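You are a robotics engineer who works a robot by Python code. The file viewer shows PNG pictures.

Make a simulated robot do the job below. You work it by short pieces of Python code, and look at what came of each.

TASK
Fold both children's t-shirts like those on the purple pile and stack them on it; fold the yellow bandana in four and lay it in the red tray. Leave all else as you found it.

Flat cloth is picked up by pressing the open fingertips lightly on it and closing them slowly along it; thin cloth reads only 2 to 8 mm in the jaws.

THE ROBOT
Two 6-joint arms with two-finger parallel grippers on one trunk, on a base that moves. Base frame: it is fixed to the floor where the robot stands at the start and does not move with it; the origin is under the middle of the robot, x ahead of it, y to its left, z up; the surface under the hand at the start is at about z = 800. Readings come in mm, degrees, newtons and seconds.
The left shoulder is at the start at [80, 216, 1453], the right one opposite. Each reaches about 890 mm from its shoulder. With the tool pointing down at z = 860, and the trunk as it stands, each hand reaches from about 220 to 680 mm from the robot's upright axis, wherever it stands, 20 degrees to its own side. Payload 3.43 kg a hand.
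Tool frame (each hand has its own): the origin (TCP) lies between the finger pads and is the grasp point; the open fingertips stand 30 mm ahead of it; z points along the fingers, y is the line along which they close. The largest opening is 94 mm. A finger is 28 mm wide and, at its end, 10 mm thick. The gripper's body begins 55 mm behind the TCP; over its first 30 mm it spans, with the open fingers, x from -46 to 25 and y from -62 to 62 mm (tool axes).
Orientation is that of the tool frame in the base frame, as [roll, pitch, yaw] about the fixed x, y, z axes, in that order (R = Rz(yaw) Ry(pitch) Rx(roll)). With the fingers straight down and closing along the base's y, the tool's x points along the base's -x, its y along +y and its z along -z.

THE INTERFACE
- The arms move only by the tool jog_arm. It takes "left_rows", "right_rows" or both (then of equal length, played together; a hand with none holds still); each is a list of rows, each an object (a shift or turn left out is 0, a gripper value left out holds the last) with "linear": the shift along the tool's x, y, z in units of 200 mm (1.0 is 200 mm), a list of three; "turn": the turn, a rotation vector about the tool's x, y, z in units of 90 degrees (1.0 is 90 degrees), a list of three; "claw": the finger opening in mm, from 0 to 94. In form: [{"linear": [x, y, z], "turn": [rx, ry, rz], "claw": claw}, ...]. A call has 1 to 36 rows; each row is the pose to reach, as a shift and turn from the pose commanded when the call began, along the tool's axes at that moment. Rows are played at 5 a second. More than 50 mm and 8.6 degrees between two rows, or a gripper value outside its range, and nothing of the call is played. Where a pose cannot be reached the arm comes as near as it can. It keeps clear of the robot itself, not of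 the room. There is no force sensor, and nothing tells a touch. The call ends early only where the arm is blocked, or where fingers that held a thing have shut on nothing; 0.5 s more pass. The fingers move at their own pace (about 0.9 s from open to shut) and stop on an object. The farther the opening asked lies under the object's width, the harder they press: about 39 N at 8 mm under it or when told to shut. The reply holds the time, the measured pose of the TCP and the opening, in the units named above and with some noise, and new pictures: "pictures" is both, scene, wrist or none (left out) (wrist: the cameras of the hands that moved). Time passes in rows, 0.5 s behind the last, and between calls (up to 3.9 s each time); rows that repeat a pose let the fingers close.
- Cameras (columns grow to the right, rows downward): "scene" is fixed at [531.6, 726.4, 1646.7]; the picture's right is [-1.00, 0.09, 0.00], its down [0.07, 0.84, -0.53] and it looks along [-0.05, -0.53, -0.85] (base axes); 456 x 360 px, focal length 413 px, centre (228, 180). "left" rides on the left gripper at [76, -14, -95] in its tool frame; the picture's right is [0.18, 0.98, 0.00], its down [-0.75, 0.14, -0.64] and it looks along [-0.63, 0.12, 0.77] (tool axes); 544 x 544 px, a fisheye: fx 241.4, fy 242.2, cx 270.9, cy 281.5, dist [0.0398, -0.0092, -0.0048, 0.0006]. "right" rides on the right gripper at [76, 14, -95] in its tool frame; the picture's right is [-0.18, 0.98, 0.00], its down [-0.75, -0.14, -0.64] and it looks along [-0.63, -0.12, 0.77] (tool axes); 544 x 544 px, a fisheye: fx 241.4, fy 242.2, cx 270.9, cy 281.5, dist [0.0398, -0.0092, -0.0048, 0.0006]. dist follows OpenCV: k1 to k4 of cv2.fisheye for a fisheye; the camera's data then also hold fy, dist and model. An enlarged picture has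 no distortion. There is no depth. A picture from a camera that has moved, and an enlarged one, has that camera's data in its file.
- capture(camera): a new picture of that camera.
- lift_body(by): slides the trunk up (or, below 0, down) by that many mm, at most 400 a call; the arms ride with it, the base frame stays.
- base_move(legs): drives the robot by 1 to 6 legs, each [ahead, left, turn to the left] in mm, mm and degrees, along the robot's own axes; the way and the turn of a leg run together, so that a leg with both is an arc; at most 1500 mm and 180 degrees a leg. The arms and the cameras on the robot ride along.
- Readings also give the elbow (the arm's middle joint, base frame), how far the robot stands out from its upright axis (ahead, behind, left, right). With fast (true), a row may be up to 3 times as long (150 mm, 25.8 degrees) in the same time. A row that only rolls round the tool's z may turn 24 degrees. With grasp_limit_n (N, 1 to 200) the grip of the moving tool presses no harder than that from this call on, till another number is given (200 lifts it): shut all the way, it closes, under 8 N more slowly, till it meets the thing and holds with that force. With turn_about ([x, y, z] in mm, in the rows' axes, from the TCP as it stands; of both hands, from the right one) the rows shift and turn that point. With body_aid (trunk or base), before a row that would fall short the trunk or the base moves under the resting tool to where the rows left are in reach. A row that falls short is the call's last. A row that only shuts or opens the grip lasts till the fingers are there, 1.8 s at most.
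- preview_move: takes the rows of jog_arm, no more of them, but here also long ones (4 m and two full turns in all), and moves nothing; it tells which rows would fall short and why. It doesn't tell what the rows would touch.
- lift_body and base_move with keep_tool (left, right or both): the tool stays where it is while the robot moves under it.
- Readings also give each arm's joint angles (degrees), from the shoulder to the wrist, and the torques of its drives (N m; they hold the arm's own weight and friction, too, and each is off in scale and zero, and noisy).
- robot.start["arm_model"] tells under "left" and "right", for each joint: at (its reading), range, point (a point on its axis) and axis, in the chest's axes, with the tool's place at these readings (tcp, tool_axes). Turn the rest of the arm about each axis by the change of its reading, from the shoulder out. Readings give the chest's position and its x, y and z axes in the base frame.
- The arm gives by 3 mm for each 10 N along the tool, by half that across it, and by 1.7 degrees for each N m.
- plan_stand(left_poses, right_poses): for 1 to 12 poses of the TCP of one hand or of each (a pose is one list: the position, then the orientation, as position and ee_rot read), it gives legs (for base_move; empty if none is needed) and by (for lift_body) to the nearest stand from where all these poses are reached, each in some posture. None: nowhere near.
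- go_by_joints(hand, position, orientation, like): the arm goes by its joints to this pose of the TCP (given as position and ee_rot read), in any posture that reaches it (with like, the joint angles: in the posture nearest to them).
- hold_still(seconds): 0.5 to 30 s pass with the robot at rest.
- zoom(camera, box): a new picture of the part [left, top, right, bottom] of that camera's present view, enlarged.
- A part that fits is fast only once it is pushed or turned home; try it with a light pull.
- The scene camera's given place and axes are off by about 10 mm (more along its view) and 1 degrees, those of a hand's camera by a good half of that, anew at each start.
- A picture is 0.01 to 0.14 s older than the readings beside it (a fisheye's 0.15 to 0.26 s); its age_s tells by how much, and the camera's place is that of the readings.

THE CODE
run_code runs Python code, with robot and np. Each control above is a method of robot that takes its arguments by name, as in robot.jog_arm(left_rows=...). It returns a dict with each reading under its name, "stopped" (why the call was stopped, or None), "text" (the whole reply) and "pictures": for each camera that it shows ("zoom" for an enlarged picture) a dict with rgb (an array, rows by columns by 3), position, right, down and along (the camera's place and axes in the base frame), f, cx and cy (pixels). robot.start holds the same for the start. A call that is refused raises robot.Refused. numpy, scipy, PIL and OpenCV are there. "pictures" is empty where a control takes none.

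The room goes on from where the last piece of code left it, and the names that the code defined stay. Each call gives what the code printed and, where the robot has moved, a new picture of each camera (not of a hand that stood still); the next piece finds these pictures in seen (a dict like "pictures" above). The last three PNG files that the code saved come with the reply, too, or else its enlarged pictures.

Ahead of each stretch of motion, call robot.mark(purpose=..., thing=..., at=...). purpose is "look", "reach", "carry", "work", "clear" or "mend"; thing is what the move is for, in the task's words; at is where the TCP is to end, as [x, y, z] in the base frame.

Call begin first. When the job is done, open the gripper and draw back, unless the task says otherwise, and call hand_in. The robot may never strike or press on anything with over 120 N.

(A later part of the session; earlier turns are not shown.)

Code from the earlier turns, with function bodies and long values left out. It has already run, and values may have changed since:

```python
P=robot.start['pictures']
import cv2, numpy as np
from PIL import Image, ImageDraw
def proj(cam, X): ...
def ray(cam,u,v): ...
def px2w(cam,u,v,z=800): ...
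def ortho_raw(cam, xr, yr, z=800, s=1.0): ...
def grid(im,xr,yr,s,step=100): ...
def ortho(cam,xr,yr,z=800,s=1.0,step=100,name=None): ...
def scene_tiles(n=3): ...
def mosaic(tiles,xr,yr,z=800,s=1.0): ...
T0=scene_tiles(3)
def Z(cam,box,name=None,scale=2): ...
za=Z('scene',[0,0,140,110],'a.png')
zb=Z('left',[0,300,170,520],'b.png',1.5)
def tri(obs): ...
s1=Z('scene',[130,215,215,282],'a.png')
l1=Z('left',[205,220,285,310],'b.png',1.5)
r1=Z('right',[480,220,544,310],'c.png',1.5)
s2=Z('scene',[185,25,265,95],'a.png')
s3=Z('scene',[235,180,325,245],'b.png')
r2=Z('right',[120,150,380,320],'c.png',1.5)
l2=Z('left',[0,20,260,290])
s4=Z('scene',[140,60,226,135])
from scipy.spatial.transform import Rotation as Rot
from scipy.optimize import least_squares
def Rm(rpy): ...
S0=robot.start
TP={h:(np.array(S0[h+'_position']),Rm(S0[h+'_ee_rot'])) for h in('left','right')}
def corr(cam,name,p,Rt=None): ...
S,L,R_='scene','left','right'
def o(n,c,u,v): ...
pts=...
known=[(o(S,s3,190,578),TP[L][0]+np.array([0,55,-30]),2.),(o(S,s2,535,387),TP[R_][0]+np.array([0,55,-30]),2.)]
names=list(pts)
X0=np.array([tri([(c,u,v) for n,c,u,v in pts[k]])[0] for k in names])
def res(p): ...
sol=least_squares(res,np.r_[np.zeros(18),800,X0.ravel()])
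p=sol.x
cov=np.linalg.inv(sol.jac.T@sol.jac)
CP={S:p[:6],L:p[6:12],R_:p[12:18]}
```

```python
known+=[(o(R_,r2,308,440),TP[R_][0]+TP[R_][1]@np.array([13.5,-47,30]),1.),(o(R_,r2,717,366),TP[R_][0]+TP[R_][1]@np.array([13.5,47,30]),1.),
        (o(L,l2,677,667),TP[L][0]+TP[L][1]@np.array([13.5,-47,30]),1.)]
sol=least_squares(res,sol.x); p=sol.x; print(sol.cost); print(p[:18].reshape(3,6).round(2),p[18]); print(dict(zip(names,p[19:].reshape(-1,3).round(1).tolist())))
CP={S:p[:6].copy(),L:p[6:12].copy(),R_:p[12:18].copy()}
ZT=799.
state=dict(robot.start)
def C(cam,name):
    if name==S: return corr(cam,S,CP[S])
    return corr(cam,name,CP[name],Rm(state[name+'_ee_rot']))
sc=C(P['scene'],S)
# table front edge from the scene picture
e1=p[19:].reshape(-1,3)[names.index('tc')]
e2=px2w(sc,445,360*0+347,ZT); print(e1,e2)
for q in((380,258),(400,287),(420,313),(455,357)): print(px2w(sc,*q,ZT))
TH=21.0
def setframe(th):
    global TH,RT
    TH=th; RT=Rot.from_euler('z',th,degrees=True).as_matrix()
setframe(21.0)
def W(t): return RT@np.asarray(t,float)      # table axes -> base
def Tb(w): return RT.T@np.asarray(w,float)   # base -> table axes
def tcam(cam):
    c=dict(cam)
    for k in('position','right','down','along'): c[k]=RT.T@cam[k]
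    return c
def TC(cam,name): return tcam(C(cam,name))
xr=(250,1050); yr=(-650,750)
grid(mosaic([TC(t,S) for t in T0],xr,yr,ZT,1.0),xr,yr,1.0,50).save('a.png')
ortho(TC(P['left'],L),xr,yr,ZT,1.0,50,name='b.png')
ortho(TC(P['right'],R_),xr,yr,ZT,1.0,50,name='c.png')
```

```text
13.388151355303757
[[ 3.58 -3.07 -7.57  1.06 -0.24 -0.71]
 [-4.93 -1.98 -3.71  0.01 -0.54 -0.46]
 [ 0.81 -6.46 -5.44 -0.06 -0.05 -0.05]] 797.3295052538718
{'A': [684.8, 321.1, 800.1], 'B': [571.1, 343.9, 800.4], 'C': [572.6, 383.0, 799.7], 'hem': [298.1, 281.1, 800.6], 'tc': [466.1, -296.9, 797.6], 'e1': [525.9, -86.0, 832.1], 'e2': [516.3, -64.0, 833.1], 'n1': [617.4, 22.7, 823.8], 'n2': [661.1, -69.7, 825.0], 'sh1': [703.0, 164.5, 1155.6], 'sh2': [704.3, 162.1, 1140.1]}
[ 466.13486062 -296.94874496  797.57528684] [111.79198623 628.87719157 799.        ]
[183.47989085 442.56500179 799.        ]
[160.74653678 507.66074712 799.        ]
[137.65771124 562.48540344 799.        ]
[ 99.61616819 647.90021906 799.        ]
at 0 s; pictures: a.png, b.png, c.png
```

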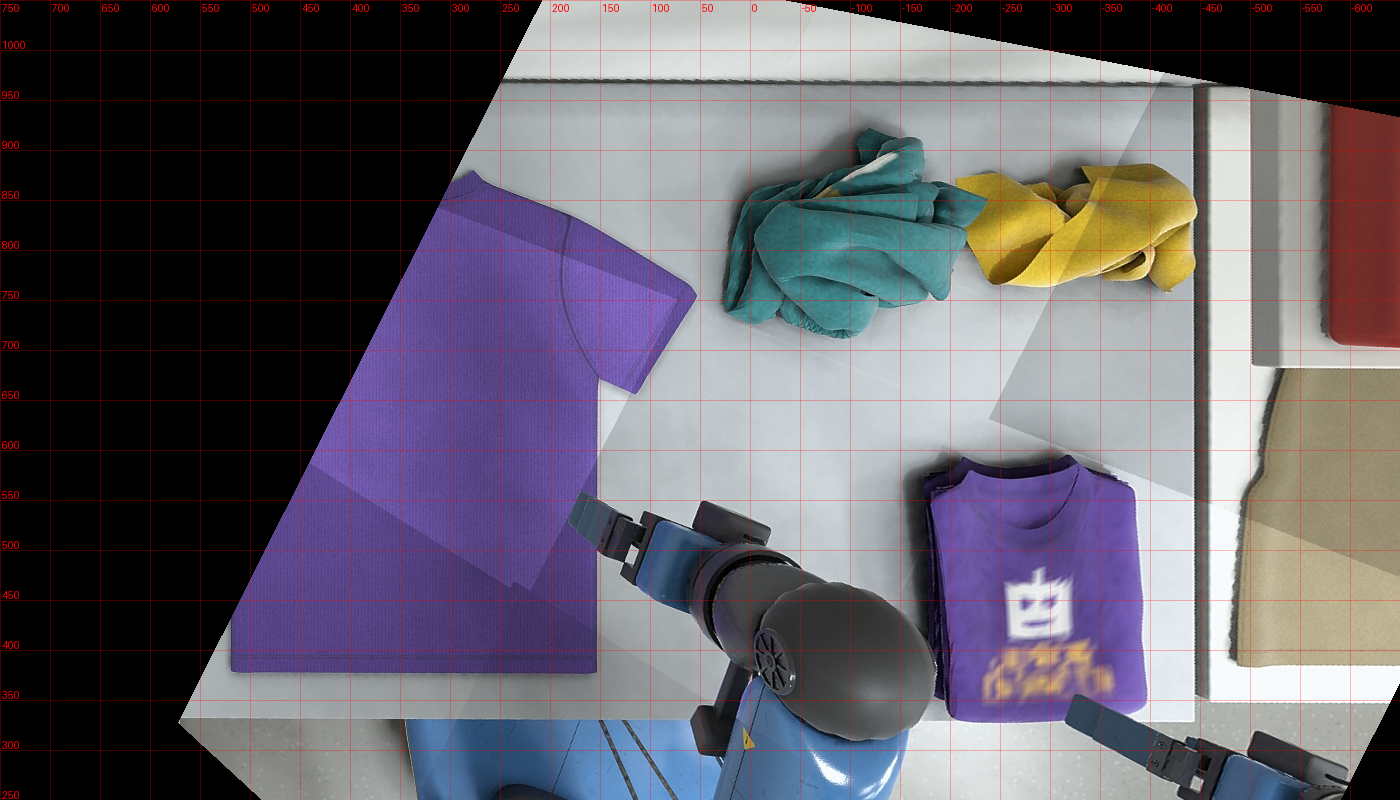

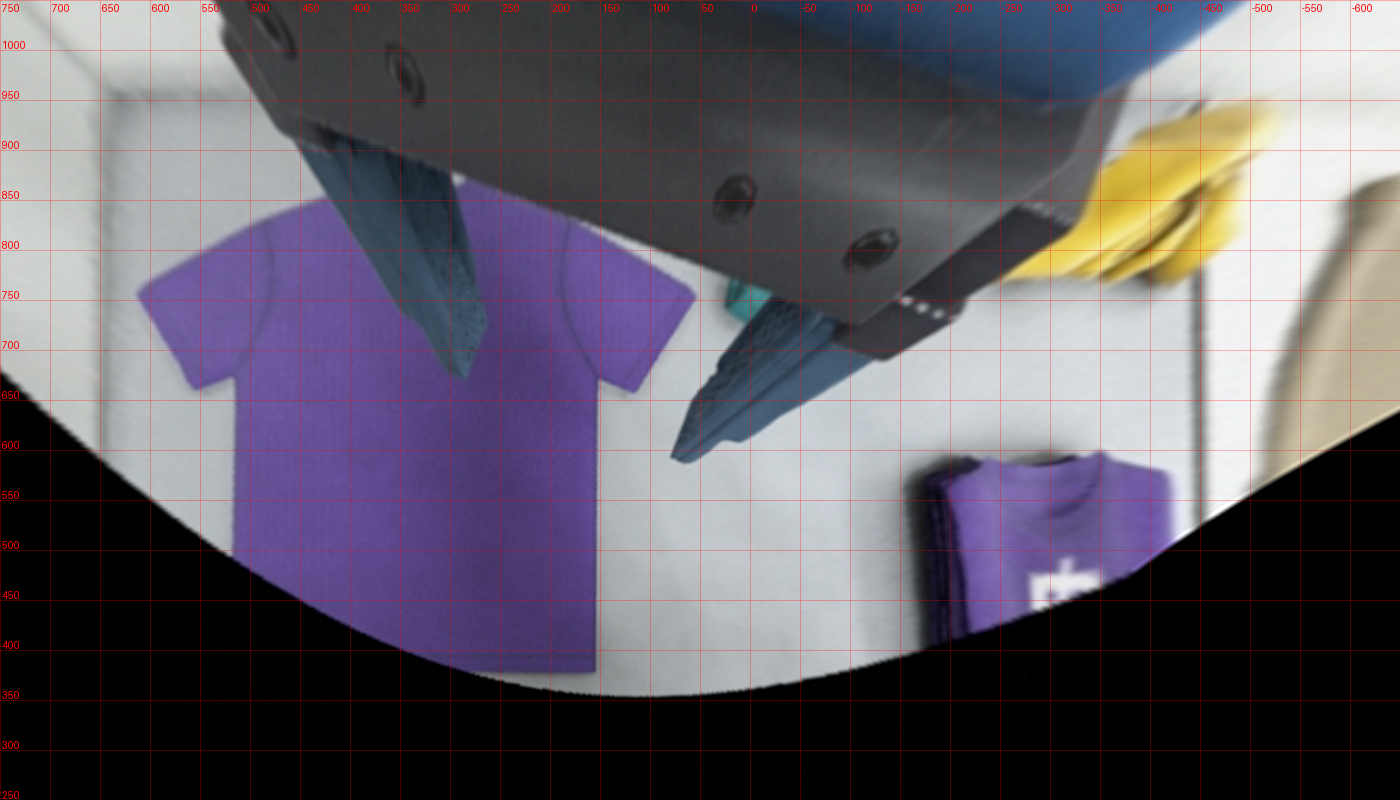

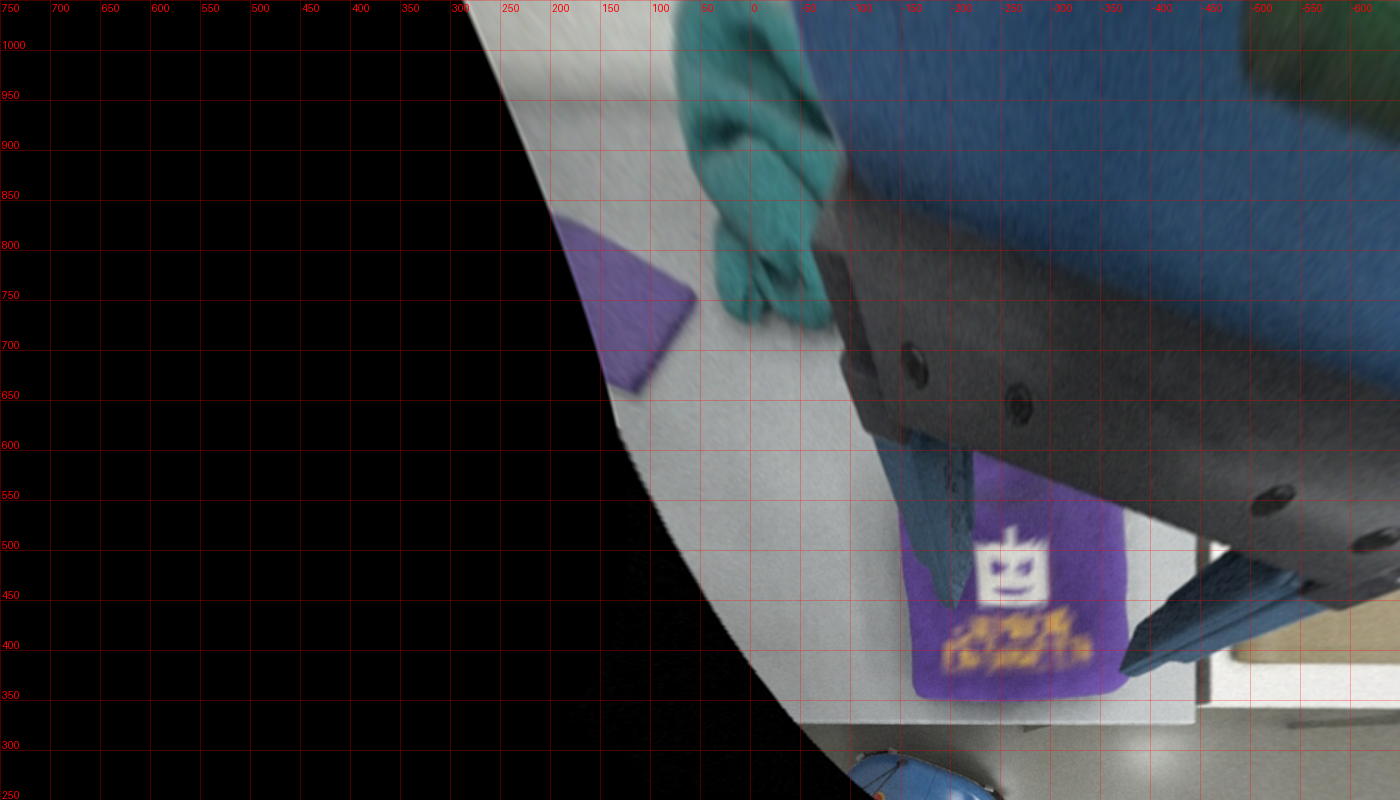

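```python
xr=(300,650); yr=(-460,-100)
a=grid(mosaic([TC(t,S) for t in T0],xr,yr,828,2.0),xr,yr,2.0,50)
b=ortho(TC(P['right'],R_),xr,yr,828,2.0,50)
im=Image.new('RGB',(a.width*2,a.height)); im.paste(a,(0,0)); im.paste(b,(a.width,0)); im.save('a.png')
for z in(0,30,60): print(z,px2w(TC(r1,R_),548/1.5,120/1.5,z),px2w(TC(r1,R_),740/1.5,0,z),px2w(TC(r2,R_),400/1.5,167/1.5,z))
r3=Z('right',[170,0,400,110],'b.png',1.5)
s5=Z('scene',[290,100,456,290],'c.png',2)
```

```text
0 [362.10439342 608.26061315   0.        ] [388.2290421  816.75170875   0.        ] [ 355.43520952 -408.72460572    0.        ]
30 [360.55841136 584.06781069  30.        ] [385.9302988  786.55139907  30.        ] [ 354.08139476 -403.61377764   30.        ]
60 [359.0124293  559.87500823  60.        ] [383.6315555 756.3510894  60.       ] [ 352.72758    -398.50294956   60.        ]
at 0 s; pictures: a.png, b.png, c.png
```

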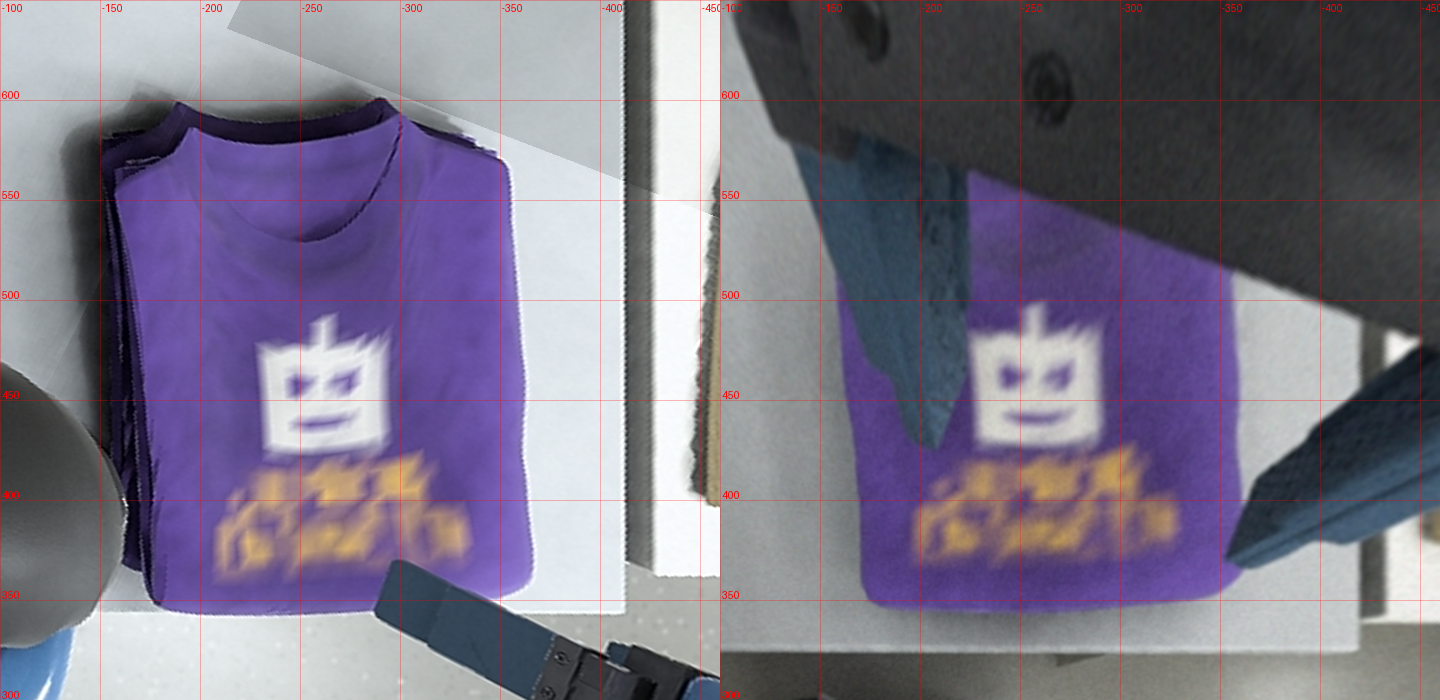

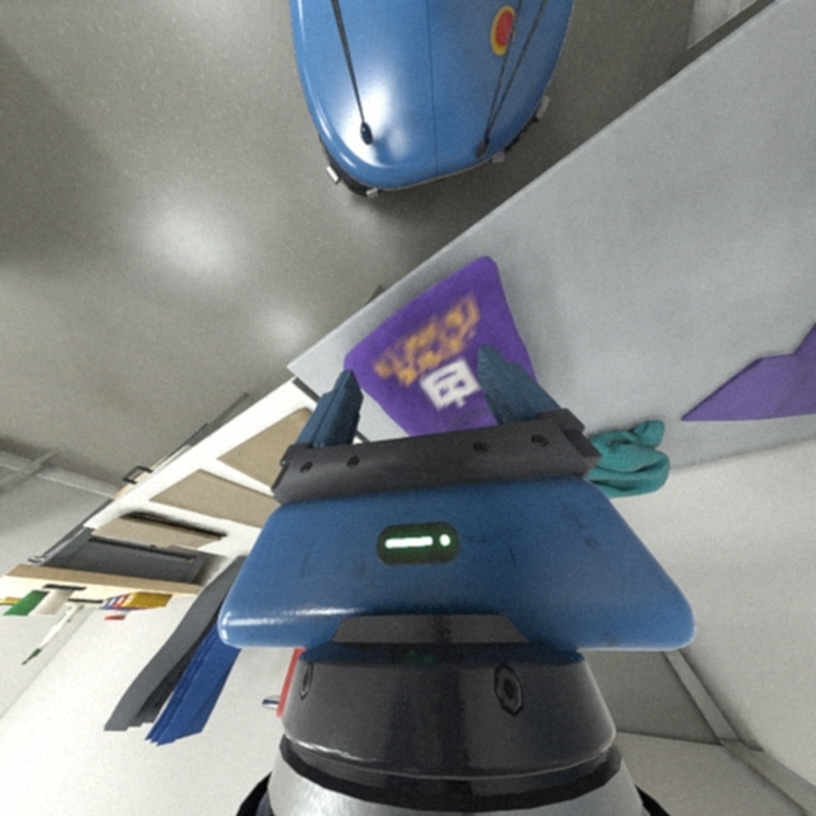

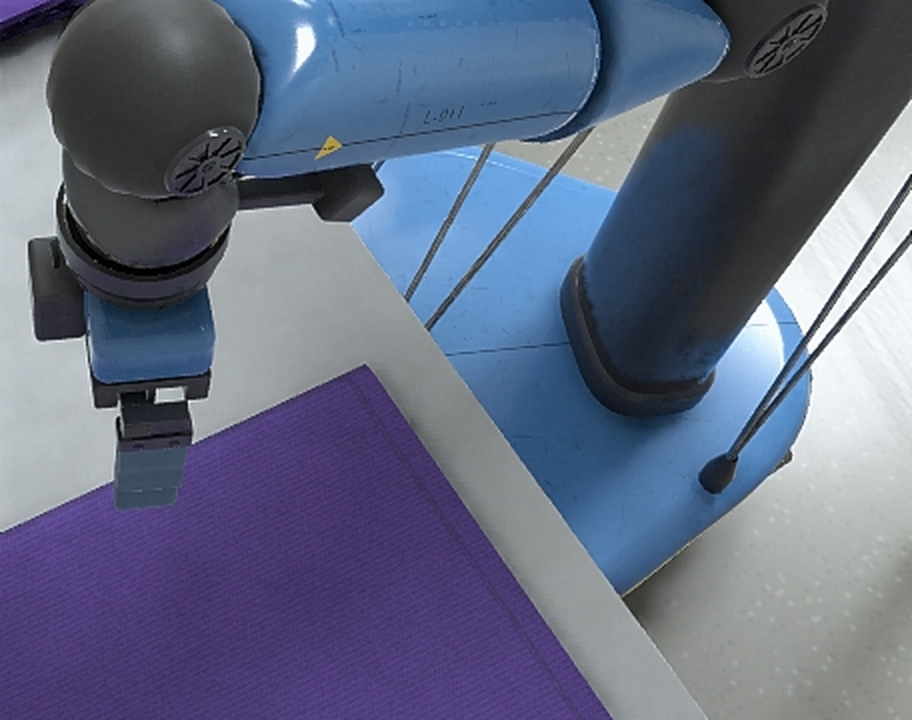

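```python
c3=C(r3,R_); c5=C(s5,S)
for z in(200,250,300): print(z,[px2w(c3,u/1.5,v/1.5,z).round() for u,v in((366,135),(484,147),(375,192),(575,10),(292,10))],px2w(c5,718/2,475/2,z).round(),px2w(c5,650/2,410/2,z).round(),px2w(c5,565/2,300/2,z).round())
def plane(c,a,b): n=np.cross(ray(c,*a),ray(c,*b)); n/=np.linalg.norm(n); return n,n@c['position']
for A in(((484/1.5,147/1.5),(513/1.5,40/1.5)),((484/1.5,147/1.5),(547/1.5,0)),((366/1.5,135/1.5),(334/1.5,0))):
  for B in(((490/2,145/2),(408/2,300/2)),((585/2,135/2),(428/2,328/2))):
    n1,d1=plane(c3,*A); n2,d2=plane(c5,*B)
    print([np.linalg.solve(np.array([n1,n2,[0,0,1]]),[d1,d2,z]).round() for z in(250,800,1200)])
s6=Z('scene',[300,0,456,125],'a.png',2)
l3=Z('left',[130,0,400,120],'b.png',1.5)
```

```text
200 [array([ 130., -171.,  200.]), array([207., 134., 200.]), array([ 230., -177.,  200.]), array([ 63., 309., 200.]), array([ -47., -273.,  200.])] [-199.  124.  200.] [-153.   46.  200.] [-102.  -93.  200.]
250 [array([ 144., -167.,  250.]), array([217., 119., 250.]), array([ 239., -173.,  250.]), array([ 81., 284., 250.]), array([ -22., -263.,  250.])] [-174.  145.  250.] [-129.   69.  250.] [-80. -65. 250.]
300 [array([ 159., -163.,  300.]), array([226., 105., 300.]), array([ 247., -169.,  300.]), array([ 99., 259., 300.]), array([   3., -253.,  300.])] [-148.  166.  300.] [-105.   93.  300.] [-57. -36. 300.]
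[array([223., 117., 250.]), array([122.,  42., 800.]), array([  49.,  -13., 1200.])]
[array([231., 114., 250.]), array([ 59.,  66., 800.]), array([ -66.,   32., 1200.])]
[array([222., 115., 250.]), array([151.,  83., 800.]), array([ 100.,   59., 1200.])]
[array([228., 111., 250.]), array([107., 114., 800.]), array([  19.,  116., 1200.])]
[array([  15., -176.,  250.]), array([ -11., -145.,  800.]), array([ -30., -123., 1200.])]
[array([ -68., -182.,  250.]), array([-166., -156.,  800.]), array([-237., -137., 1200.])]
at 0 s; pictures: a.png, b.png
```

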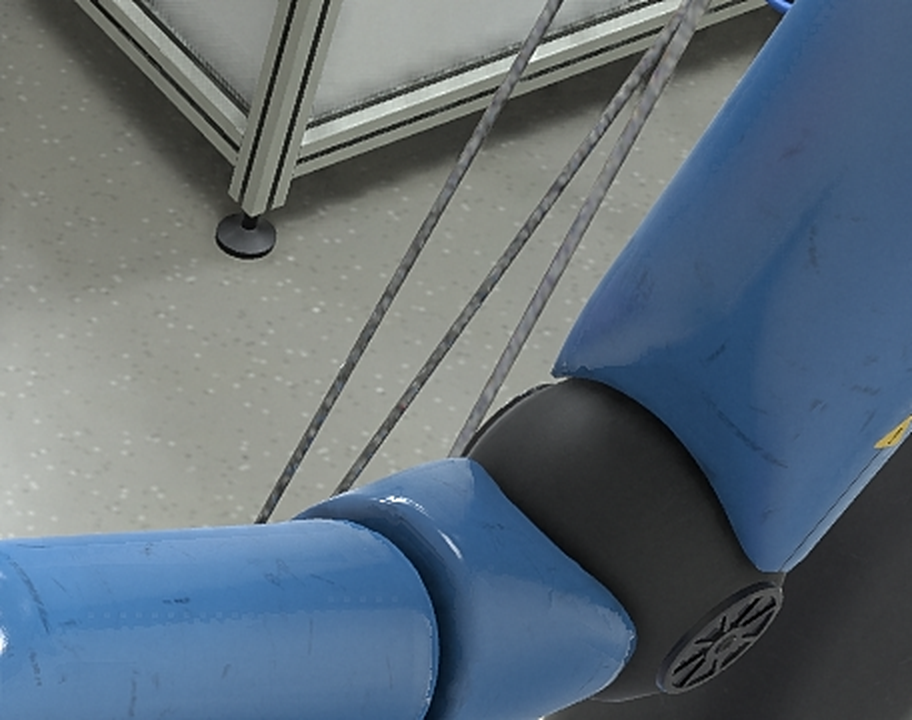

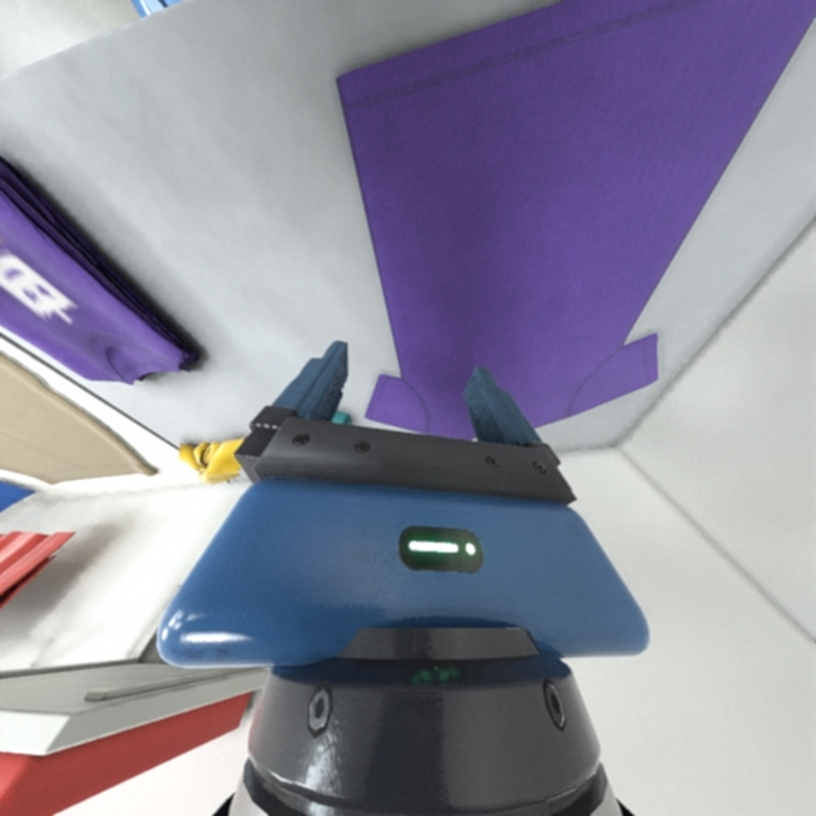

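```python
AM=robot.start['arm_model']
JI=[0,1,3,4,5,6]
def fk(h,q):
    m=AM[h]; R=np.eye(3); t=np.zeros(3); pts=[]
    for i in range(7):
        pt=np.array(m['point'][i]); pts.append(R@pt+t)
        if i==2: continue
        ax=np.array(m['axis'][i]); ax=ax/np.linalg.norm(ax)
        Ri=Rot.from_rotvec(ax*np.radians(q[i]-m['at'][i])).as_matrix()
        t=t+R@(pt-Ri@pt); R=R@Ri
    return R@np.array(m['tcp'])+t, R@np.array(m['tool_axes']).T, pts
L1,L2=364.1,319.7
def ik(h,p,R,qprev=None):
    # p,R in chest axes; analytic. returns q (7), margin (mm or deg, <0 = out of reach)
    s=1 if h=='left' else -1
    w=p-205*R[:,2]; d=w-np.array([79.7,s*215.6,0]); r=np.hypot(d[0],d[1]); D=np.hypot(r,d[2])
    yaw=np.arctan2(d[1],d[0]); mD=L1+L2-4-D
    Dc=min(D,L1+L2-0.01); Dc=max(Dc,60)
    a1=np.arctan2(r,-d[2])-np.arccos(np.clip((L1**2+Dc**2-L2**2)/(2*L1*Dc),-1,1))
    e=np.pi-np.arccos(np.clip((L1**2+L2**2-Dc**2)/(2*L1*L2),-1,1))
    q2=np.degrees(a1)-5.86; q4=np.degrees(a1+e)+6.66-q2
    Rf=Rot.from_euler('z',yaw).as_matrix()@Rot.from_euler('y',-(q2+q4),degrees=True).as_matrix()
    M=Rf.T@R@np.diag([-1,1,-1.])
    a,b,c=np.degrees(Rot.from_matrix(M).as_euler('ZYZ'))
    sols=[]
    for aa,bb,cc in((a,b,c),(a+180,-b,c+180)):
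        wr=lambda x:(x+180)%360-180
        sols.append(np.array([s*np.degrees(yaw),q2,0,q4,wr(aa)*SG[h][0],-bb,wr(cc)*SG[h][1]]))
    if qprev is None: qprev=np.array([0,0,0,0,0,-100,0])
    q=min(sols,key=lambda x:np.abs(x-qprev)[4:].sum())
    rg=np.array(AM[h]['range']); mg=np.minimum(q-rg[:,0],rg[:,1]-q); mg[2]=999
    return q,min(mD,mg.min()),(mD,mg)
import itertools,warnings; warnings.filterwarnings('ignore')
SG={}
for h in(L,R_):
    qt=np.array([10,30,0,70,25,-80,40.]); pp,RR,_=fk(h,qt)
    best=None
    for sg in itertools.product((1,-1),(1,-1)):
        SG[h]=sg; q,_,_=ik(h,pp,RR,qt); e=np.abs(q-qt).max()
        if best is None or e<best[0]: best=(e,sg)
    SG[h]=best[1]; print(h,best)
def Rz(a): return Rot.from_euler('z',a,degrees=True).as_matrix()
RD=np.diag([-1,1,-1.])
def TR(yaw=0,ta=0,tb=0):
    # tool down, turned by yaw (0: closing along b, camera toward the robot); fingers lean toward +a by ta and toward +b by tb (deg)
    return Rot.from_rotvec(np.radians([tb,-ta,0])).as_matrix()@Rz(yaw)@RD
def tip2tcp(tip,R): return np.asarray(tip,float)-30*R[:,2]
def body(h,p,R,st,qprev=None):
    # st=(a,b,heading,chest z) in table axes; returns q, margin, capsules in table axes
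    Rb=Rz(st[2]); o_=np.array([st[0],st[1],st[3]])
    q,m,det=ik(h,Rb.T@(p-o_),Rb.T@R,qprev)
    _,_,pt=fk(h,q); pt=[Rb@x+o_ for x in pt]
    T=lambda v:p+R@np.array(v,float)
    caps=[(pt[0],pt[1],75),(pt[1],pt[3],62),(pt[3],pt[5],52),(pt[5],T([0,0,-125]),52),(T([-10,-40,-80]),T([-10,40,-80]),36),(T([85,0,-100]),T([60,0,-130]),25),(T([0,0,-50]),T([0,0,15]),20)]
    return q,m,caps,det
def segd(a0,a1,b0,b1):
    t=np.linspace(0,1,9)[:,None]; A=a0+(a1-a0)*t; d=b1-b0
    s=np.clip(((A-b0)@d)/(d@d+1e-9),0,1)[:,None]; return np.linalg.norm(A-(b0+s*d),axis=1).min()
def room(caps):
    m=1e9; what=''
    for i,(a,b,r) in enumerate(caps):
        for t in np.linspace(0,1,7):
            x=a+(b-a)*t
            c=[(652-x[1]-r,'left wall'),(965-x[0]-r,'back wall')]
            dd=np.maximum(np.maximum(np.array([712,-700,1135])-x,x-np.array([970,-95,1222])),0); c.append((np.linalg.norm(dd)-r,'shelf'))
            if i<4:
                dd=np.maximum(np.maximum(np.array([328,-1500,700])-x,x-np.array([970,655,815])),0); c.append((np.linalg.norm(dd)-r,'table'))
            for v,n in c:
                if v<m: m=v; what=f'{n}/{i}'
    return m,what
def armarm(c1,c2): return min(segd(a[0],a[1],b[0],b[1])-a[2]-b[2] for a in c1[1:] for b in c2[1:])
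def check(pairs,st):
    mr=mw=ma=1e9; ww=''
    for (pl,Rl),(pr,Rr) in pairs:
        ql,m1,c1,_=body(L,pl,Rl,st); qr,m2,c2,_=body(R_,pr,Rr,st)
        mr=min(mr,m1,m2); ma=min(ma,armarm(c1,c2))
        for c in(c1,c2):
            v,n=room(c)
            if v<mw: mw,ww=v,n
    return round(mr,1),round(mw),ww,round(ma)
def TT(a,b,h,yaw=0,ta=0,tb=0):
    R=TR(yaw,ta,tb); return tip2tcp([a,b,ZT+h],R),R
pairs=[(TT(398,175,0),TT(745,88,0)),(TT(398,238,45),TT(745,238,110)),(TT(398,290,12,0,0,-25),TT(745,370,12,0,0,-25)),
       (TT(398,497,0),TT(745,580,0)),(TT(398,434,45),TT(745,434,110)),(TT(398,382,12,0,0,25),TT(745,302,12,0,0,25))]
out=[]
for hd in(20,30,40,50):
  for a in(100,130):
    for b in(220,260,290):
      for z in(1330,1360,1390):
        out.append((check(pairs,(a,b,hd,z)),(a,b,hd,z)))
out.sort(key=lambda x:-x[0][0])
for x in out[:14]: print(x)
```

```text
left (np.float64(0.013387004023179827), (1, 1))
right (np.float64(0.010455110216355479), (-1, -1))
((np.float64(0.8), -4, 'left wall/4', -79), (100, 290, 50, 1390))
((np.float64(-0.2), -4, 'left wall/4', -74), (130, 290, 40, 1390))
((np.float64(-0.7), -4, 'left wall/4', -76), (130, 260, 50, 1390))
((np.float64(-0.8), -4, 'left wall/4', -75), (130, 290, 50, 1390))
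((np.float64(-4.0), -4, 'left wall/4', -82), (100, 260, 50, 1360))
((np.float64(-4.1), -4, 'left wall/4', -79), (100, 290, 40, 1360))
((np.float64(-4.2), -4, 'left wall/4', -81), (100, 290, 50, 1360))
((np.float64(-4.5), -4, 'left wall/4', -66), (130, 260, 40, 1360))
((np.float64(-4.7), -4, 'left wall/4', -73), (100, 260, 50, 1390))
((np.float64(-4.8), -4, 'left wall/4', -81), (130, 290, 40, 1360))
((np.float64(-5.4), -4, 'left wall/4', -65), (130, 220, 50, 1360))
((np.float64(-5.8), -4, 'left wall/4', -83), (130, 260, 50, 1360))
((np.float64(-6.0), -4, 'left wall/4', -78), (130, 290, 50, 1360))
((np.float64(-7.6), -4, 'left wall/4', -86), (100, 290, 40, 1330))
at 0 s; pictures: none, as the robot has not moved
```

```python
def foldpairs(side,far,ta=0,tb=20):
    s=side  # +1: right flap goes left
    c=336; fl=c-s*96
    near=[TT(398,fl-s*60,0),TT(398,fl,45,0,0,-s*tb/2),TT(398,fl+s*50,12,0,0,-s*tb)]
    fr=[TT(745,fl-s*150,0,0,ta),TT(745,fl,105,0,ta+5,-s*tb/2),TT(745,fl+s*132,12,0,ta,-s*tb)]
    return list(zip(fr,near)) if far==L else list(zip(near,fr))
def search(pairs,hds,as_,bs,zs,n=6):
    out=[]
    for hd in hds:
      for a in as_:
        for b in bs:
          for z in zs:
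            st=(a,b,hd,z); Rb=Rz(hd); o_=np.array([a,b,z])
            m=min(ik(h,Rb.T@(pp-o_),Rb.T@RR)[1] for pr in pairs for h,(pp,RR) in zip((L,R_),pr))
            if m<-3: continue
            c=check(pairs,st); out.append((min(c[0]*4,c[3],c[1]+25),c,st))
    out.sort(key=lambda x:-x[0])
    for x in out[:n]: print(x[1:])
for side in(1,-1):
  for far in(L,R_):
    print('side',side,'far',far)
    search(foldpairs(side,far,ta=10),range(-40,61,15),(70,130),range(-100,331,60),(1370,1410))
```

```text
side 1 far left
((np.float64(0.7), 85, 'table/3', -8), (130, 320, -25, 1370))
((np.float64(-1.3), 85, 'table/3', -27), (130, 260, -10, 1370))
((np.float64(8.1), 85, 'table/3', -37), (70, 320, -40, 1410))
((np.float64(2.9), 85, 'table/3', -43), (130, 320, -40, 1370))
((np.float64(6.1), 85, 'table/3', -44), (70, 320, -40, 1370))
((np.float64(9.8), 85, 'table/3', -44), (130, 320, -40, 1410))
side 1 far right
((np.float64(7.1), 85, 'table/3', 52), (130, 80, 50, 1370))
((np.float64(13.6), 85, 'table/3', 2), (130, 140, 50, 1410))
((np.float64(6.9), 85, 'table/3', 1), (130, 140, 50, 1370))
((np.float64(0.2), 85, 'table/3', 42), (130, 140, 35, 1370))
((np.float64(11.0), 85, 'table/3', -2), (70, 140, 50, 1370))
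((np.float64(15.2), 85, 'table/3', -4), (130, 200, 35, 1410))
side -1 far left
((np.float64(12.3), -6, 'left wall/4', -50), (130, 320, -10, 1410))
((np.float64(19.0), -6, 'left wall/4', -56), (70, 320, -25, 1410))
((np.float64(21.5), -6, 'left wall/4', -65), (130, 260, -10, 1410))
((np.float64(14.3), -6, 'left wall/4', -66), (130, 320, -10, 1370))
((np.float64(9.1), -6, 'left wall/4', -67), (130, 260, 5, 1370))
((np.float64(14.2), -6, 'left wall/4', -69), (70, 260, -10, 1370))
side -1 far right
((np.float64(5.6), -6, 'left wall/4', 52), (130, 200, 50, 1370))
((np.float64(12.6), -6, 'left wall/4', 3), (130, 260, 50, 1410))
((np.float64(5.7), -6, 'left wall/4', 2), (130, 260, 50, 1370))
((np.float64(8.9), -6, 'left wall/4', -3), (70, 260, 50, 1370))
((np.float64(9.4), -6, 'left wall/4', -4), (130, 320, 35, 1410))
((np.float64(2.4), -6, 'left wall/4', -5), (130, 320, 35, 1370))
at 0 s; pictures: none, as the robot has not moved
```

```python
search(foldpairs(1,R_,ta=5)+foldpairs(-1,R_,ta=5),range(50,81,5),(120,140),range(100,221,20),(1360,1380,1400),8)
# gripper body width
cl=C(P['left'],L); Rt=TP[L][1]
for uv in((77,455),(463,480),(108,362),(440,385)):
    d=Rt.T@ray(cl,*uv); o_=Rt.T@(cl['position']-TP[L][0])
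    print(uv,[(o_+d*(x-o_[0])/d[0]).round() for x in(25,15)])
l4=Z('left',[440,180,544,340],'a.png',1.5)
```

```text
((np.float64(-2.9), -6, 'left wall/4', -34), (140, 140, 60, 1360))
((np.float64(-1.7), -6, 'left wall/4', -34), (140, 120, 65, 1360))
((np.float64(-1.3), -6, 'left wall/4', -34), (140, 100, 70, 1360))
((np.float64(-2.0), -6, 'left wall/4', -50), (120, 180, 55, 1360))
((np.float64(0.1), -6, 'left wall/4', -50), (120, 160, 60, 1360))
((np.float64(1.4), -6, 'left wall/4', -50), (120, 140, 65, 1360))
((np.float64(-1.0), -6, 'left wall/4', -51), (140, 180, 55, 1380))
((np.float64(1.0), -6, 'left wall/4', -51), (140, 160, 60, 1380))
(77, 455) [array([ 25., -43., -98.]), array([ 15., -48., -98.])]
(463, 480) [array([  25.,   39., -104.]), array([  15.,   51., -106.])]
(108, 362) [array([ 25., -43., -77.]), array([ 15., -49., -73.])]
(440, 385) [array([ 25.,  41., -76.]), array([ 15.,  53., -72.])]
at 0 s; pictures: a.png
```

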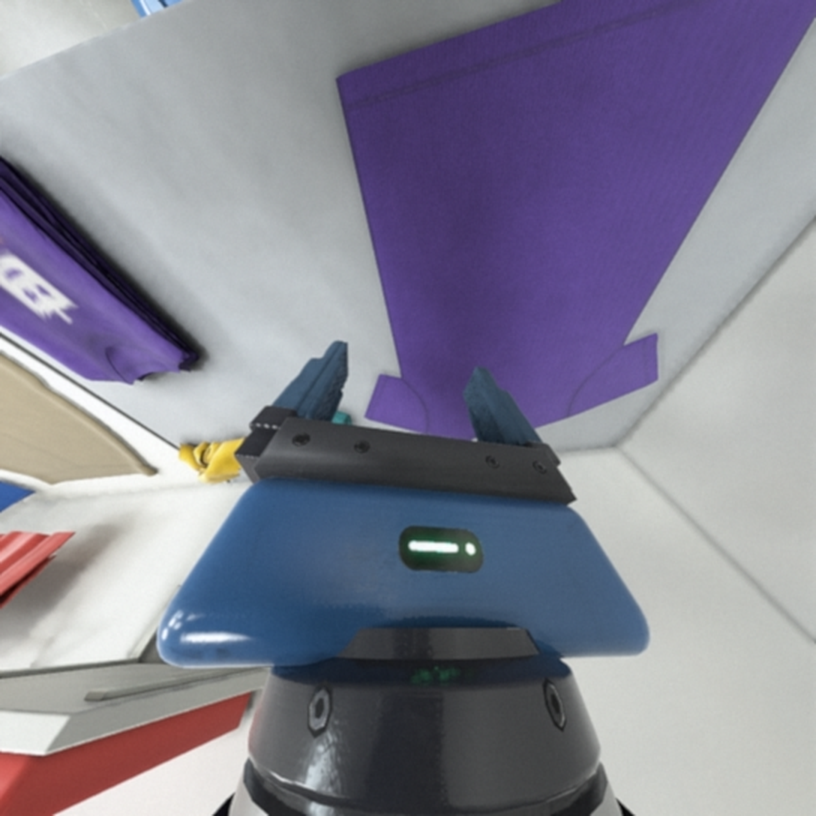

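```python
c6=TC(s6,S)
print('frame foot',px2w(c6,246/2,238/2,0).round(),px2w(c6,760/2,10/2,60).round(),px2w(c6,85/2,0,60).round())
c4=TC(l4,L)
for uv in((816,215),(720,325),(622,445),(560,452)): print(px2w(c4,uv[0]/1.5,uv[1]/1.5,ZT).round())
ortho(TC(P['right'],R_),(-700,500),(-1500,900),0,0.5,100,name='a.png')
def body(h,p,R,st,qprev=None):
    Rb=Rz(st[2]); o_=np.array([st[0],st[1],st[3]])
    q,m,det=ik(h,Rb.T@(p-o_),Rb.T@R,qprev)
    _,_,pt=fk(h,q); pt=[Rb@x+o_ for x in pt]
    T=lambda v:p+R@np.array(v,float)
    caps=[(pt[0],pt[1],70),(pt[1],pt[3],52),(pt[3],pt[5],40),(pt[5],T([0,0,-125]),42),(T([-10,-28,-80]),T([-10,28,-80]),35),(T([85,0,-100]),T([40,0,-140]),22),(T([0,0,-50]),T([0,0,15]),20)]
    return q,m,caps,det
search(foldpairs(1,R_,ta=5)+foldpairs(-1,R_,ta=5),range(45,71,5),(120,140),range(100,241,20),(1360,1380,1400),5)
print(); search(foldpairs(1,R_,ta=0),range(30,61,10),(120,140),range(40,201,40),(1360,1390),4)
print(); search(foldpairs(-1,R_,ta=0),range(30,61,10),(120,140),range(160,281,40),(1360,1390),4)
```

```text
frame foot [-692. -954.    0.] [-1321.  -949.    60.] [ -700. -1283.    60.]
[547. 647. 799.]
[665. 644. 799.]
[957. 655. 799.]
[961. 514. 799.]
((np.float64(-2.9), 7, 'left wall/4', -14), (140, 140, 60, 1360))
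((np.float64(-1.7), 7, 'left wall/4', -14), (140, 120, 65, 1360))
((np.float64(-1.3), 7, 'left wall/4', -14), (140, 100, 70, 1360))
((np.float64(-2.0), 7, 'left wall/4', -30), (120, 180, 55, 1360))
((np.float64(0.1), 7, 'left wall/4', -30), (120, 160, 60, 1360))

((np.float64(3.3), 97, 'table/3', 34), (140, 160, 40, 1390))
((np.float64(2.9), 97, 'table/3', 38), (120, 80, 60, 1390))
((np.float64(2.2), 97, 'table/3', 38), (140, 120, 50, 1390))
((np.float64(2.5), 97, 'table/3', 7), (120, 120, 60, 1390))

((np.float64(11.2), 7, 'left wall/4', 41), (140, 200, 60, 1390))
((np.float64(7.8), 7, 'left wall/4', 38), (120, 200, 60, 1360))
((np.float64(6.8), 7, 'left wall/4', 40), (140, 200, 60, 1360))
((np.float64(6.2), 7, 'left wall/4', 38), (140, 240, 50, 1390))
at 0 s; pictures: a.png
```

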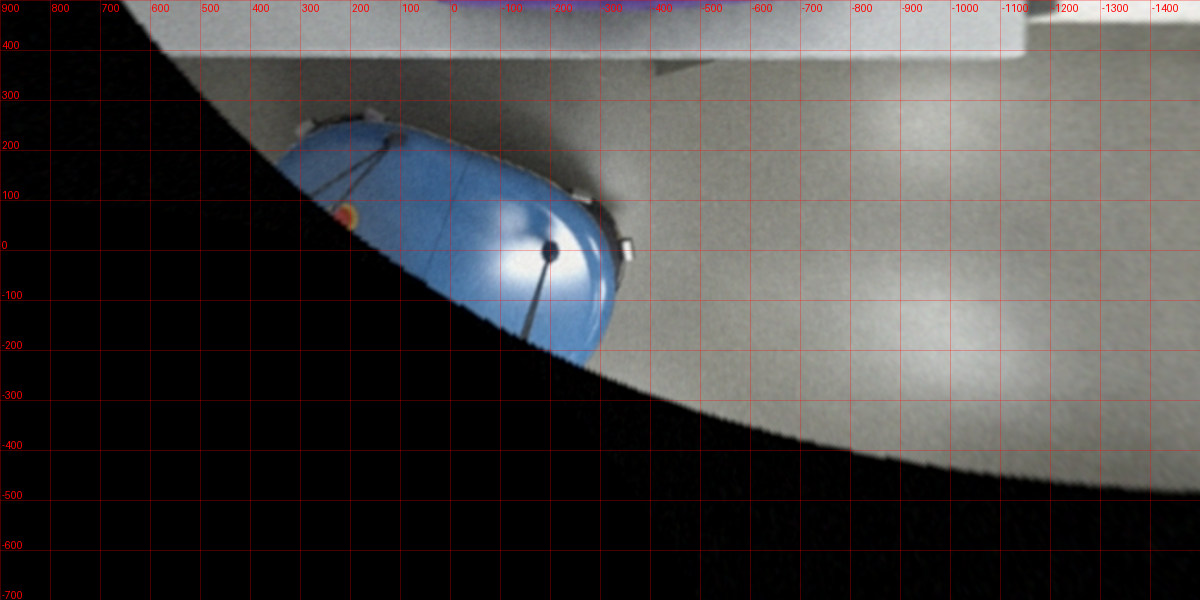

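```python
from scipy.spatial.transform import Slerp
from scipy.interpolate import PchipInterpolator
CMD={}; CLAW={L:94.,R_:94.}
def meas(h): return Tb(state[h+'_position']),RT.T@Rm(state[h+'_ee_rot'])
def sync(hs=(L,R_)):
    for h in hs: CMD[h]=meas(h)
sync()
def stand():
    c=Tb(state['chest position']); ax=np.array(state['chest axes'])[0]
    return (c[0],c[1],np.degrees(np.arctan2(ax[1],ax[0]))-TH,c[2])
def report():
    print('t',state['t'],'stand',np.round(stand(),1),'stopped',state['stopped'])
    for h in(L,R_):
        p_,R=meas(h); c,Rc=CMD[h]
        print(' ',h,'tip',(p_+30*R[:,2]).round(1),'err',(p_-c).round(1),'ang',round(np.degrees(Rot.from_matrix(R@Rc.T).magnitude()),1),'open',state[h+'_opening'],'q',np.round(state[h+'_joint angles']).tolist(),'tq',state[h+'_joint torques'])
def upd(r):
    state.update({k:v for k,v in r.items() if k!='pictures'}); return r
def wp(a,b,h,yaw=0,ta=0,tb=0,claw=None,R=None):
    R=TR(yaw,ta,tb) if R is None else R
    return (np.array([a,b,ZT+h],float),R,claw)   # fingertip point
def cur(h):
    p_,R=CMD[h]; return (p_+30*R[:,2],R,CLAW[h])
def plan(wl=None,wr=None,step=42,rstep=7.5,smooth=True):
    ws={h:[cur(h)]+list(w) for h,w in((L,wl),(R_,wr)) if w}
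    K=len(next(iter(ws.values()))); assert all(len(w)==K for w in ws.values())
    steps=step if hasattr(step,'__len__') else [step]*(K-1)
    ns=[]
    for k in range(1,K):
        n=1
        for w in ws.values():
            d=max(np.linalg.norm(w[k][0]-w[k-1][0]),np.linalg.norm(tip2tcp(*w[k][:2])-tip2tcp(*w[k-1][:2])))
            n=max(n,np.ceil(d/steps[k-1]-1e-6),np.ceil(np.degrees(Rot.from_matrix(w[k][1]@w[k-1][1].T).magnitude())/rstep-1e-6))
        ns.append(int(n))
    for _ in range(40):
        ts=np.r_[0,np.cumsum(ns)]; tt=np.arange(0,ts[-1]+1); out={}; bad=None
        for h,w in ws.items():
            Pp=np.array([x[0] for x in w])
            pos=PchipInterpolator(ts,Pp)(tt) if smooth and K>2 else np.stack([np.interp(tt,ts,Pp[:,i]) for i in range(3)],1)
            Rs=Slerp(ts,Rot.from_matrix(np.array([x[1] for x in w])))(tt).as_matrix()
            cl=[]; 
            for x in w: cl.append(x[2] if x[2] is not None else cl[-1])
            cs=np.interp(tt,ts,cl)
            tc=np.array([tip2tcp(a,b) for a,b in zip(pos,Rs)]); d=np.linalg.norm(np.diff(tc,axis=0),axis=1)
            if d.max()>49: bad=np.searchsorted(ts,d.argmax(),side='right')-1
            out[h]=[(tc[i],Rs[i],float(cs[i])) for i in range(1,len(tt))]
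        if bad is None: return out
        ns[bad]+=1
    raise Exception('plan')
def torows(h,rows):
    p0,R0=CMD[h]
    return [{'linear':(R0.T@(p_-p0)/200).tolist(),'turn':(np.degrees(Rot.from_matrix(R0.T@R).as_rotvec())/90).tolist(),'claw':float(np.clip(c,0,94))} for p_,R,c in rows]
def sim(pl,st=None,verbose=True):
    st=st or stand(); n=len(next(iter(pl.values()))); qs={h:np.array(state[h+'_joint angles']) for h in(L,R_)}
    worst={'reach':(1e9,),'room':(1e9,),'arms':(1e9,),'dq':(0,)}
    for i in range(n):
        cp={}
        for h in(L,R_):
            p_,R=(pl[h][i][:2] if h in pl else CMD[h]); q,m,cp[h],det=body(h,p_,R,st,qs[h])
            dq=np.abs(q-qs[h]).max(); qs[h]=q
            if i>0 and dq>worst['dq'][0]: worst['dq']=(round(dq,1),h,i)
            if m<worst['reach'][0]: worst['reach']=(round(m,1),h,i,'D' if det[0]<=m else 'j%d'%(det[1].argmin()+1))
            v,nm=room(cp[h])
            if v<worst['room'][0]: worst['room']=(round(v),h,i,nm)
        v=armarm(cp[L],cp[R_])
        if v<worst['arms'][0]: worst['arms']=(round(v),i)
    if verbose: print(n,'rows',{k:tuple(float(x) if isinstance(x,np.floating) else x for x in v) for k,v in worst.items()})
    return worst
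def prev(pl):
    r=robot.preview_move(**{h+'_rows':torows(h,pl[h][:36]) for h in pl}); print(r['text'][:600])
def play(pl,**kw):
    n=len(next(iter(pl.values()))); nch=int(np.ceil(n/36)); sz=int(np.ceil(n/nch))
    for i in range(0,n,sz):
        r=upd(robot.jog_arm(**{h+'_rows':torows(h,pl[h][i:i+sz]) for h in pl},**kw))
        for h in pl:
            last=pl[h][i:i+sz][-1]; CMD[h]=(last[0],last[1]); CLAW[h]=last[2]
        if r['stopped']:
            print('STOPPED',r['text']); sync(list(pl)); raise Exception('stopped')
    return r
def mark(purpose,thing,at): robot.mark(purpose=purpose,thing=thing,at=[float(x) for x in W(at)])
def endof(pl,h=None): return pl[h or list(pl)[0]][-1][0]
def leg_to(a,b,hd):
    # one arc leg (constant twist) from the present stand to (a,b,hd)
    s=stand(); d=Rz(s[2]).T@np.array([a-s[0],b-s[1],0]); th=np.radians(hd-s[2])
    if abs(th)<1e-3: return [float(d[0]),float(d[1]),0.]
    V=np.array([[np.sin(th),-(1-np.cos(th))],[1-np.cos(th),np.sin(th)]])/th
    v=np.linalg.solve(V,d[:2]); return [float(v[0]),float(v[1]),float(hd-s[2])]
pl=plan([wp(410,178,140,0,claw=38)],[wp(530,-60,150,0,claw=40)])
sim(pl); prev(pl)
for f in np.linspace(0,1,6):
    st=(120*f,120*f,-21+71*f,1453); print(st,check([((pl[L][-1][:2]),(pl[R_][-1][:2]))],st))
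print(leg_to(120,120,50), stand())
```

```text
7 rows {'reach': (-0.1, 'left', 1, 'j6'), 'room': (143, 'right', 6, 'shelf/3'), 'arms': (148, 6), 'dq': (8.8, 'right', 6)}
every row is in reach
(np.float64(0.0), np.float64(0.0), np.float64(-21.0), 1453) (np.float64(3.6), 143, 'shelf/3', 148)
(np.float64(24.0), np.float64(24.0), np.float64(-6.799999999999999), 1453) (np.float64(3.0), 143, 'shelf/3', 148)
(np.float64(48.0), np.float64(48.0), np.float64(7.400000000000002), 1453) (np.float64(2.7), 143, 'shelf/3', 148)
(np.float64(72.00000000000001), np.float64(72.00000000000001), np.float64(21.60000000000001), 1453) (np.float64(1.0), 143, 'shelf/3', 148)
(np.float64(96.0), np.float64(96.0), np.float64(35.800000000000004), 1453) (np.float64(2.0), 143, 'shelf/3', 141)
(np.float64(120.0), np.float64(120.0), np.float64(50.0), 1453) (np.float64(3.1), 143, 'shelf/3', 46)
[155.6931545705084, 91.99928720268976, 71.0] (np.float64(0.31591092290369055), np.float64(-0.014152342213869898), np.float64(-21.0), np.float64(1453.1))
at 0 s; pictures: scene
```

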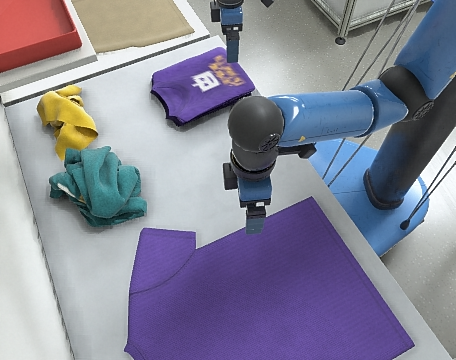

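```python
pl=plan([wp(405,176,125,0,claw=36)],[wp(535,-55,125,0,claw=40)])
mark('reach','purple t-shirt',endof(pl,L)); play(pl); report()
def base(a,b,hd,keep=None):
    kw={'keep_tool':keep} if keep else {}
    r=upd(robot.base_move(legs=[leg_to(a,b,hd)],**kw)); sync(); return r
def lift(by,keep=None):
    kw={'keep_tool':keep} if keep else {}
    r=upd(robot.lift_body(by=float(by),**kw)); sync(); return r
r=base(115,120,50,'both'); print(r['text']); report()
```

```text
t 2.0 stand [ 3.0000e-01 -3.0000e-01 -2.1000e+01  1.4531e+03] stopped None
  left tip [404.8 176.2 924.6] err [-0.2  0.1  0.6] ang 0.1 open 35.7 q [22.0, -15.0, 0.0, 124.0, -0.0, -108.0, -1.0] tq [-1.31, 5.71, -1.08, 4.82, 0.03, -0.01, -0.17]
  right tip [534.9 -55.2 924.2] err [-0.1 -0.3  0.2] ang 0.1 open 39.9 q [-39.0, 37.0, 0.0, 55.0, 0.0, -92.0, 18.0] tq [0.0, 18.93, 0.19, 9.0, 0.27, 0.04, 0.1]
t: 9.2
left_position: [316.2, 308.8, 954.0]
left_ee_rot: [179.9, 0.1, -159.1]
left_opening: 35.7
left_joint angles: [-46.5, 1.0, 0.0, 107.8, -0.2, -108.7, 19.4]
left_joint torques: [-1.73, 11.94, -0.77, 5.31, 0.04, 0.12, -0.16]
left_elbow: [3.0, 301.0, 1092.0]
right_position: [520.0, 140.1, 953.5]
right_ee_rot: [179.7, 0.1, -158.9]
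right_opening: 39.9
right_joint angles: [19.8, -12.2, 0.0, 121.0, 0.2, -108.7, 7.2]
right_joint torques: [-0.65, 4.61, 0.11, 9.21, 0.15, 0.05, 0.14]
right_elbow: [245.0, -8.0, 1091.0]
trunk travel left (down, up): [-785.0, 55.0]
robot x, y, heading: [64.1, 96.3, 48.0]
stands out: [380.0, 380.0, 330.0, 370.0]
chest position: [66.5, 95.5, 1453.1]
chest axes: [[0.6697, 0.7426, 0.0002], [-0.7426, 0.6697, 0.0004], [0.0001, -0.0004, 1.0]]
cut short: leg 1
t 9.2 stand [  96.3   65.3   27.  1453.1] stopped None
  left tip [405.9 175.  924. ] err [0. 0. 0.] ang 0.0 open 35.7 q [-46.0, 1.0, 0.0, 108.0, -0.0, -109.0, 19.0] tq [-1.73, 11.94, -0.77, 5.31, 0.04, 0.12, -0.16]
  right tip [535.7 -55.4 923.5] err [0. 0. 0.] ang 0.0 open 39.9 q [20.0, -12.0, 0.0, 121.0, 0.0, -109.0, 7.0] tq [-0.65, 4.61, 0.11, 9.21, 0.15, 0.05, 0.14]
at 9 s; pictures: scene, right, left
```

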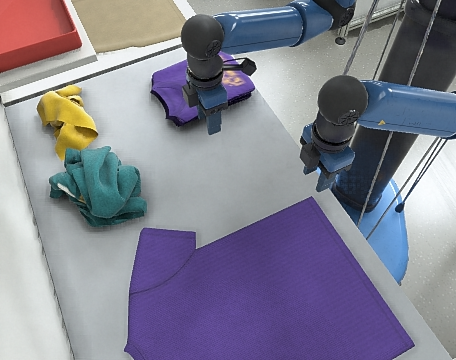

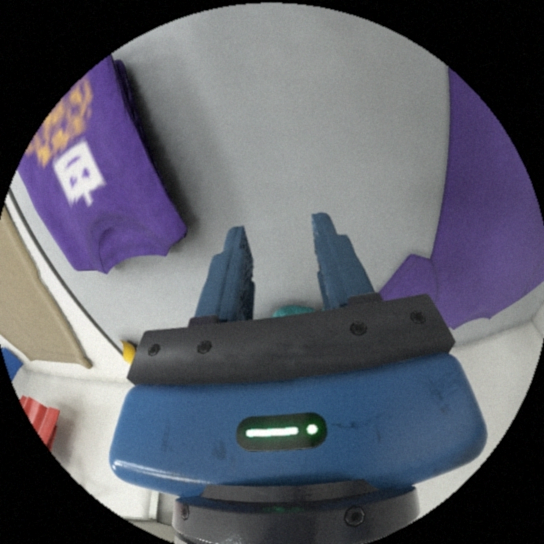

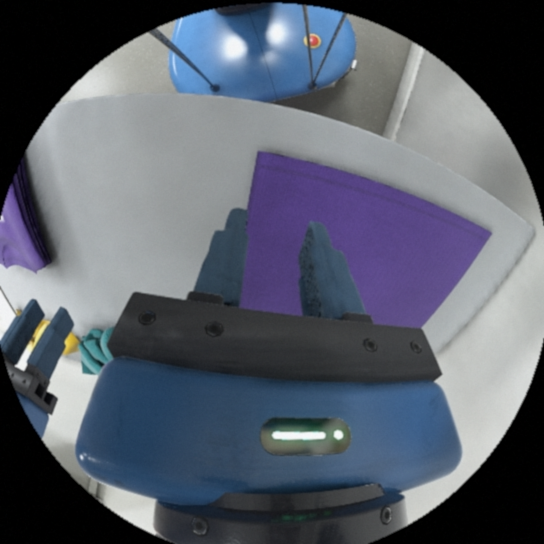

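```python
s7=Z('scene',[300,100,456,300],'a.png',2)
l5=Z('left',[160,0,380,150],'b.png',1.5)
st=stand()
print(check(foldpairs(1,R_),(st[0],st[1],st[2],1385)))
for z in(1453,1385):
  for pr in foldpairs(1,R_,tb=10): print(z,check([pr],(st[0],st[1],st[2],z)))
print(robot.plan_stand(left_poses=[list(W([398,175,829]))+[180,0,-159]],right_poses=[list(W([745,370,840]))+[180,0,-159]]))
```

```text
(np.float64(-126.4), 97, 'table/3', 119)
1453 (np.float64(17.6), 97, 'table/3', 150)
1453 (np.float64(20.8), 141, 'table/3', 146)
1453 (np.float64(-127.9), 107, 'table/3', 165)
1385 (np.float64(16.2), 97, 'table/3', 119)
1385 (np.float64(8.7), 141, 'table/3', 120)
1385 (np.float64(-95.6), 107, 'table/3', 153)
{'stopped': None, 'text': 'legs: None\nby: None', 'legs': None, 'by': None, 'pictures': {}}
at 9 s; pictures: scene, a.png, b.png
```

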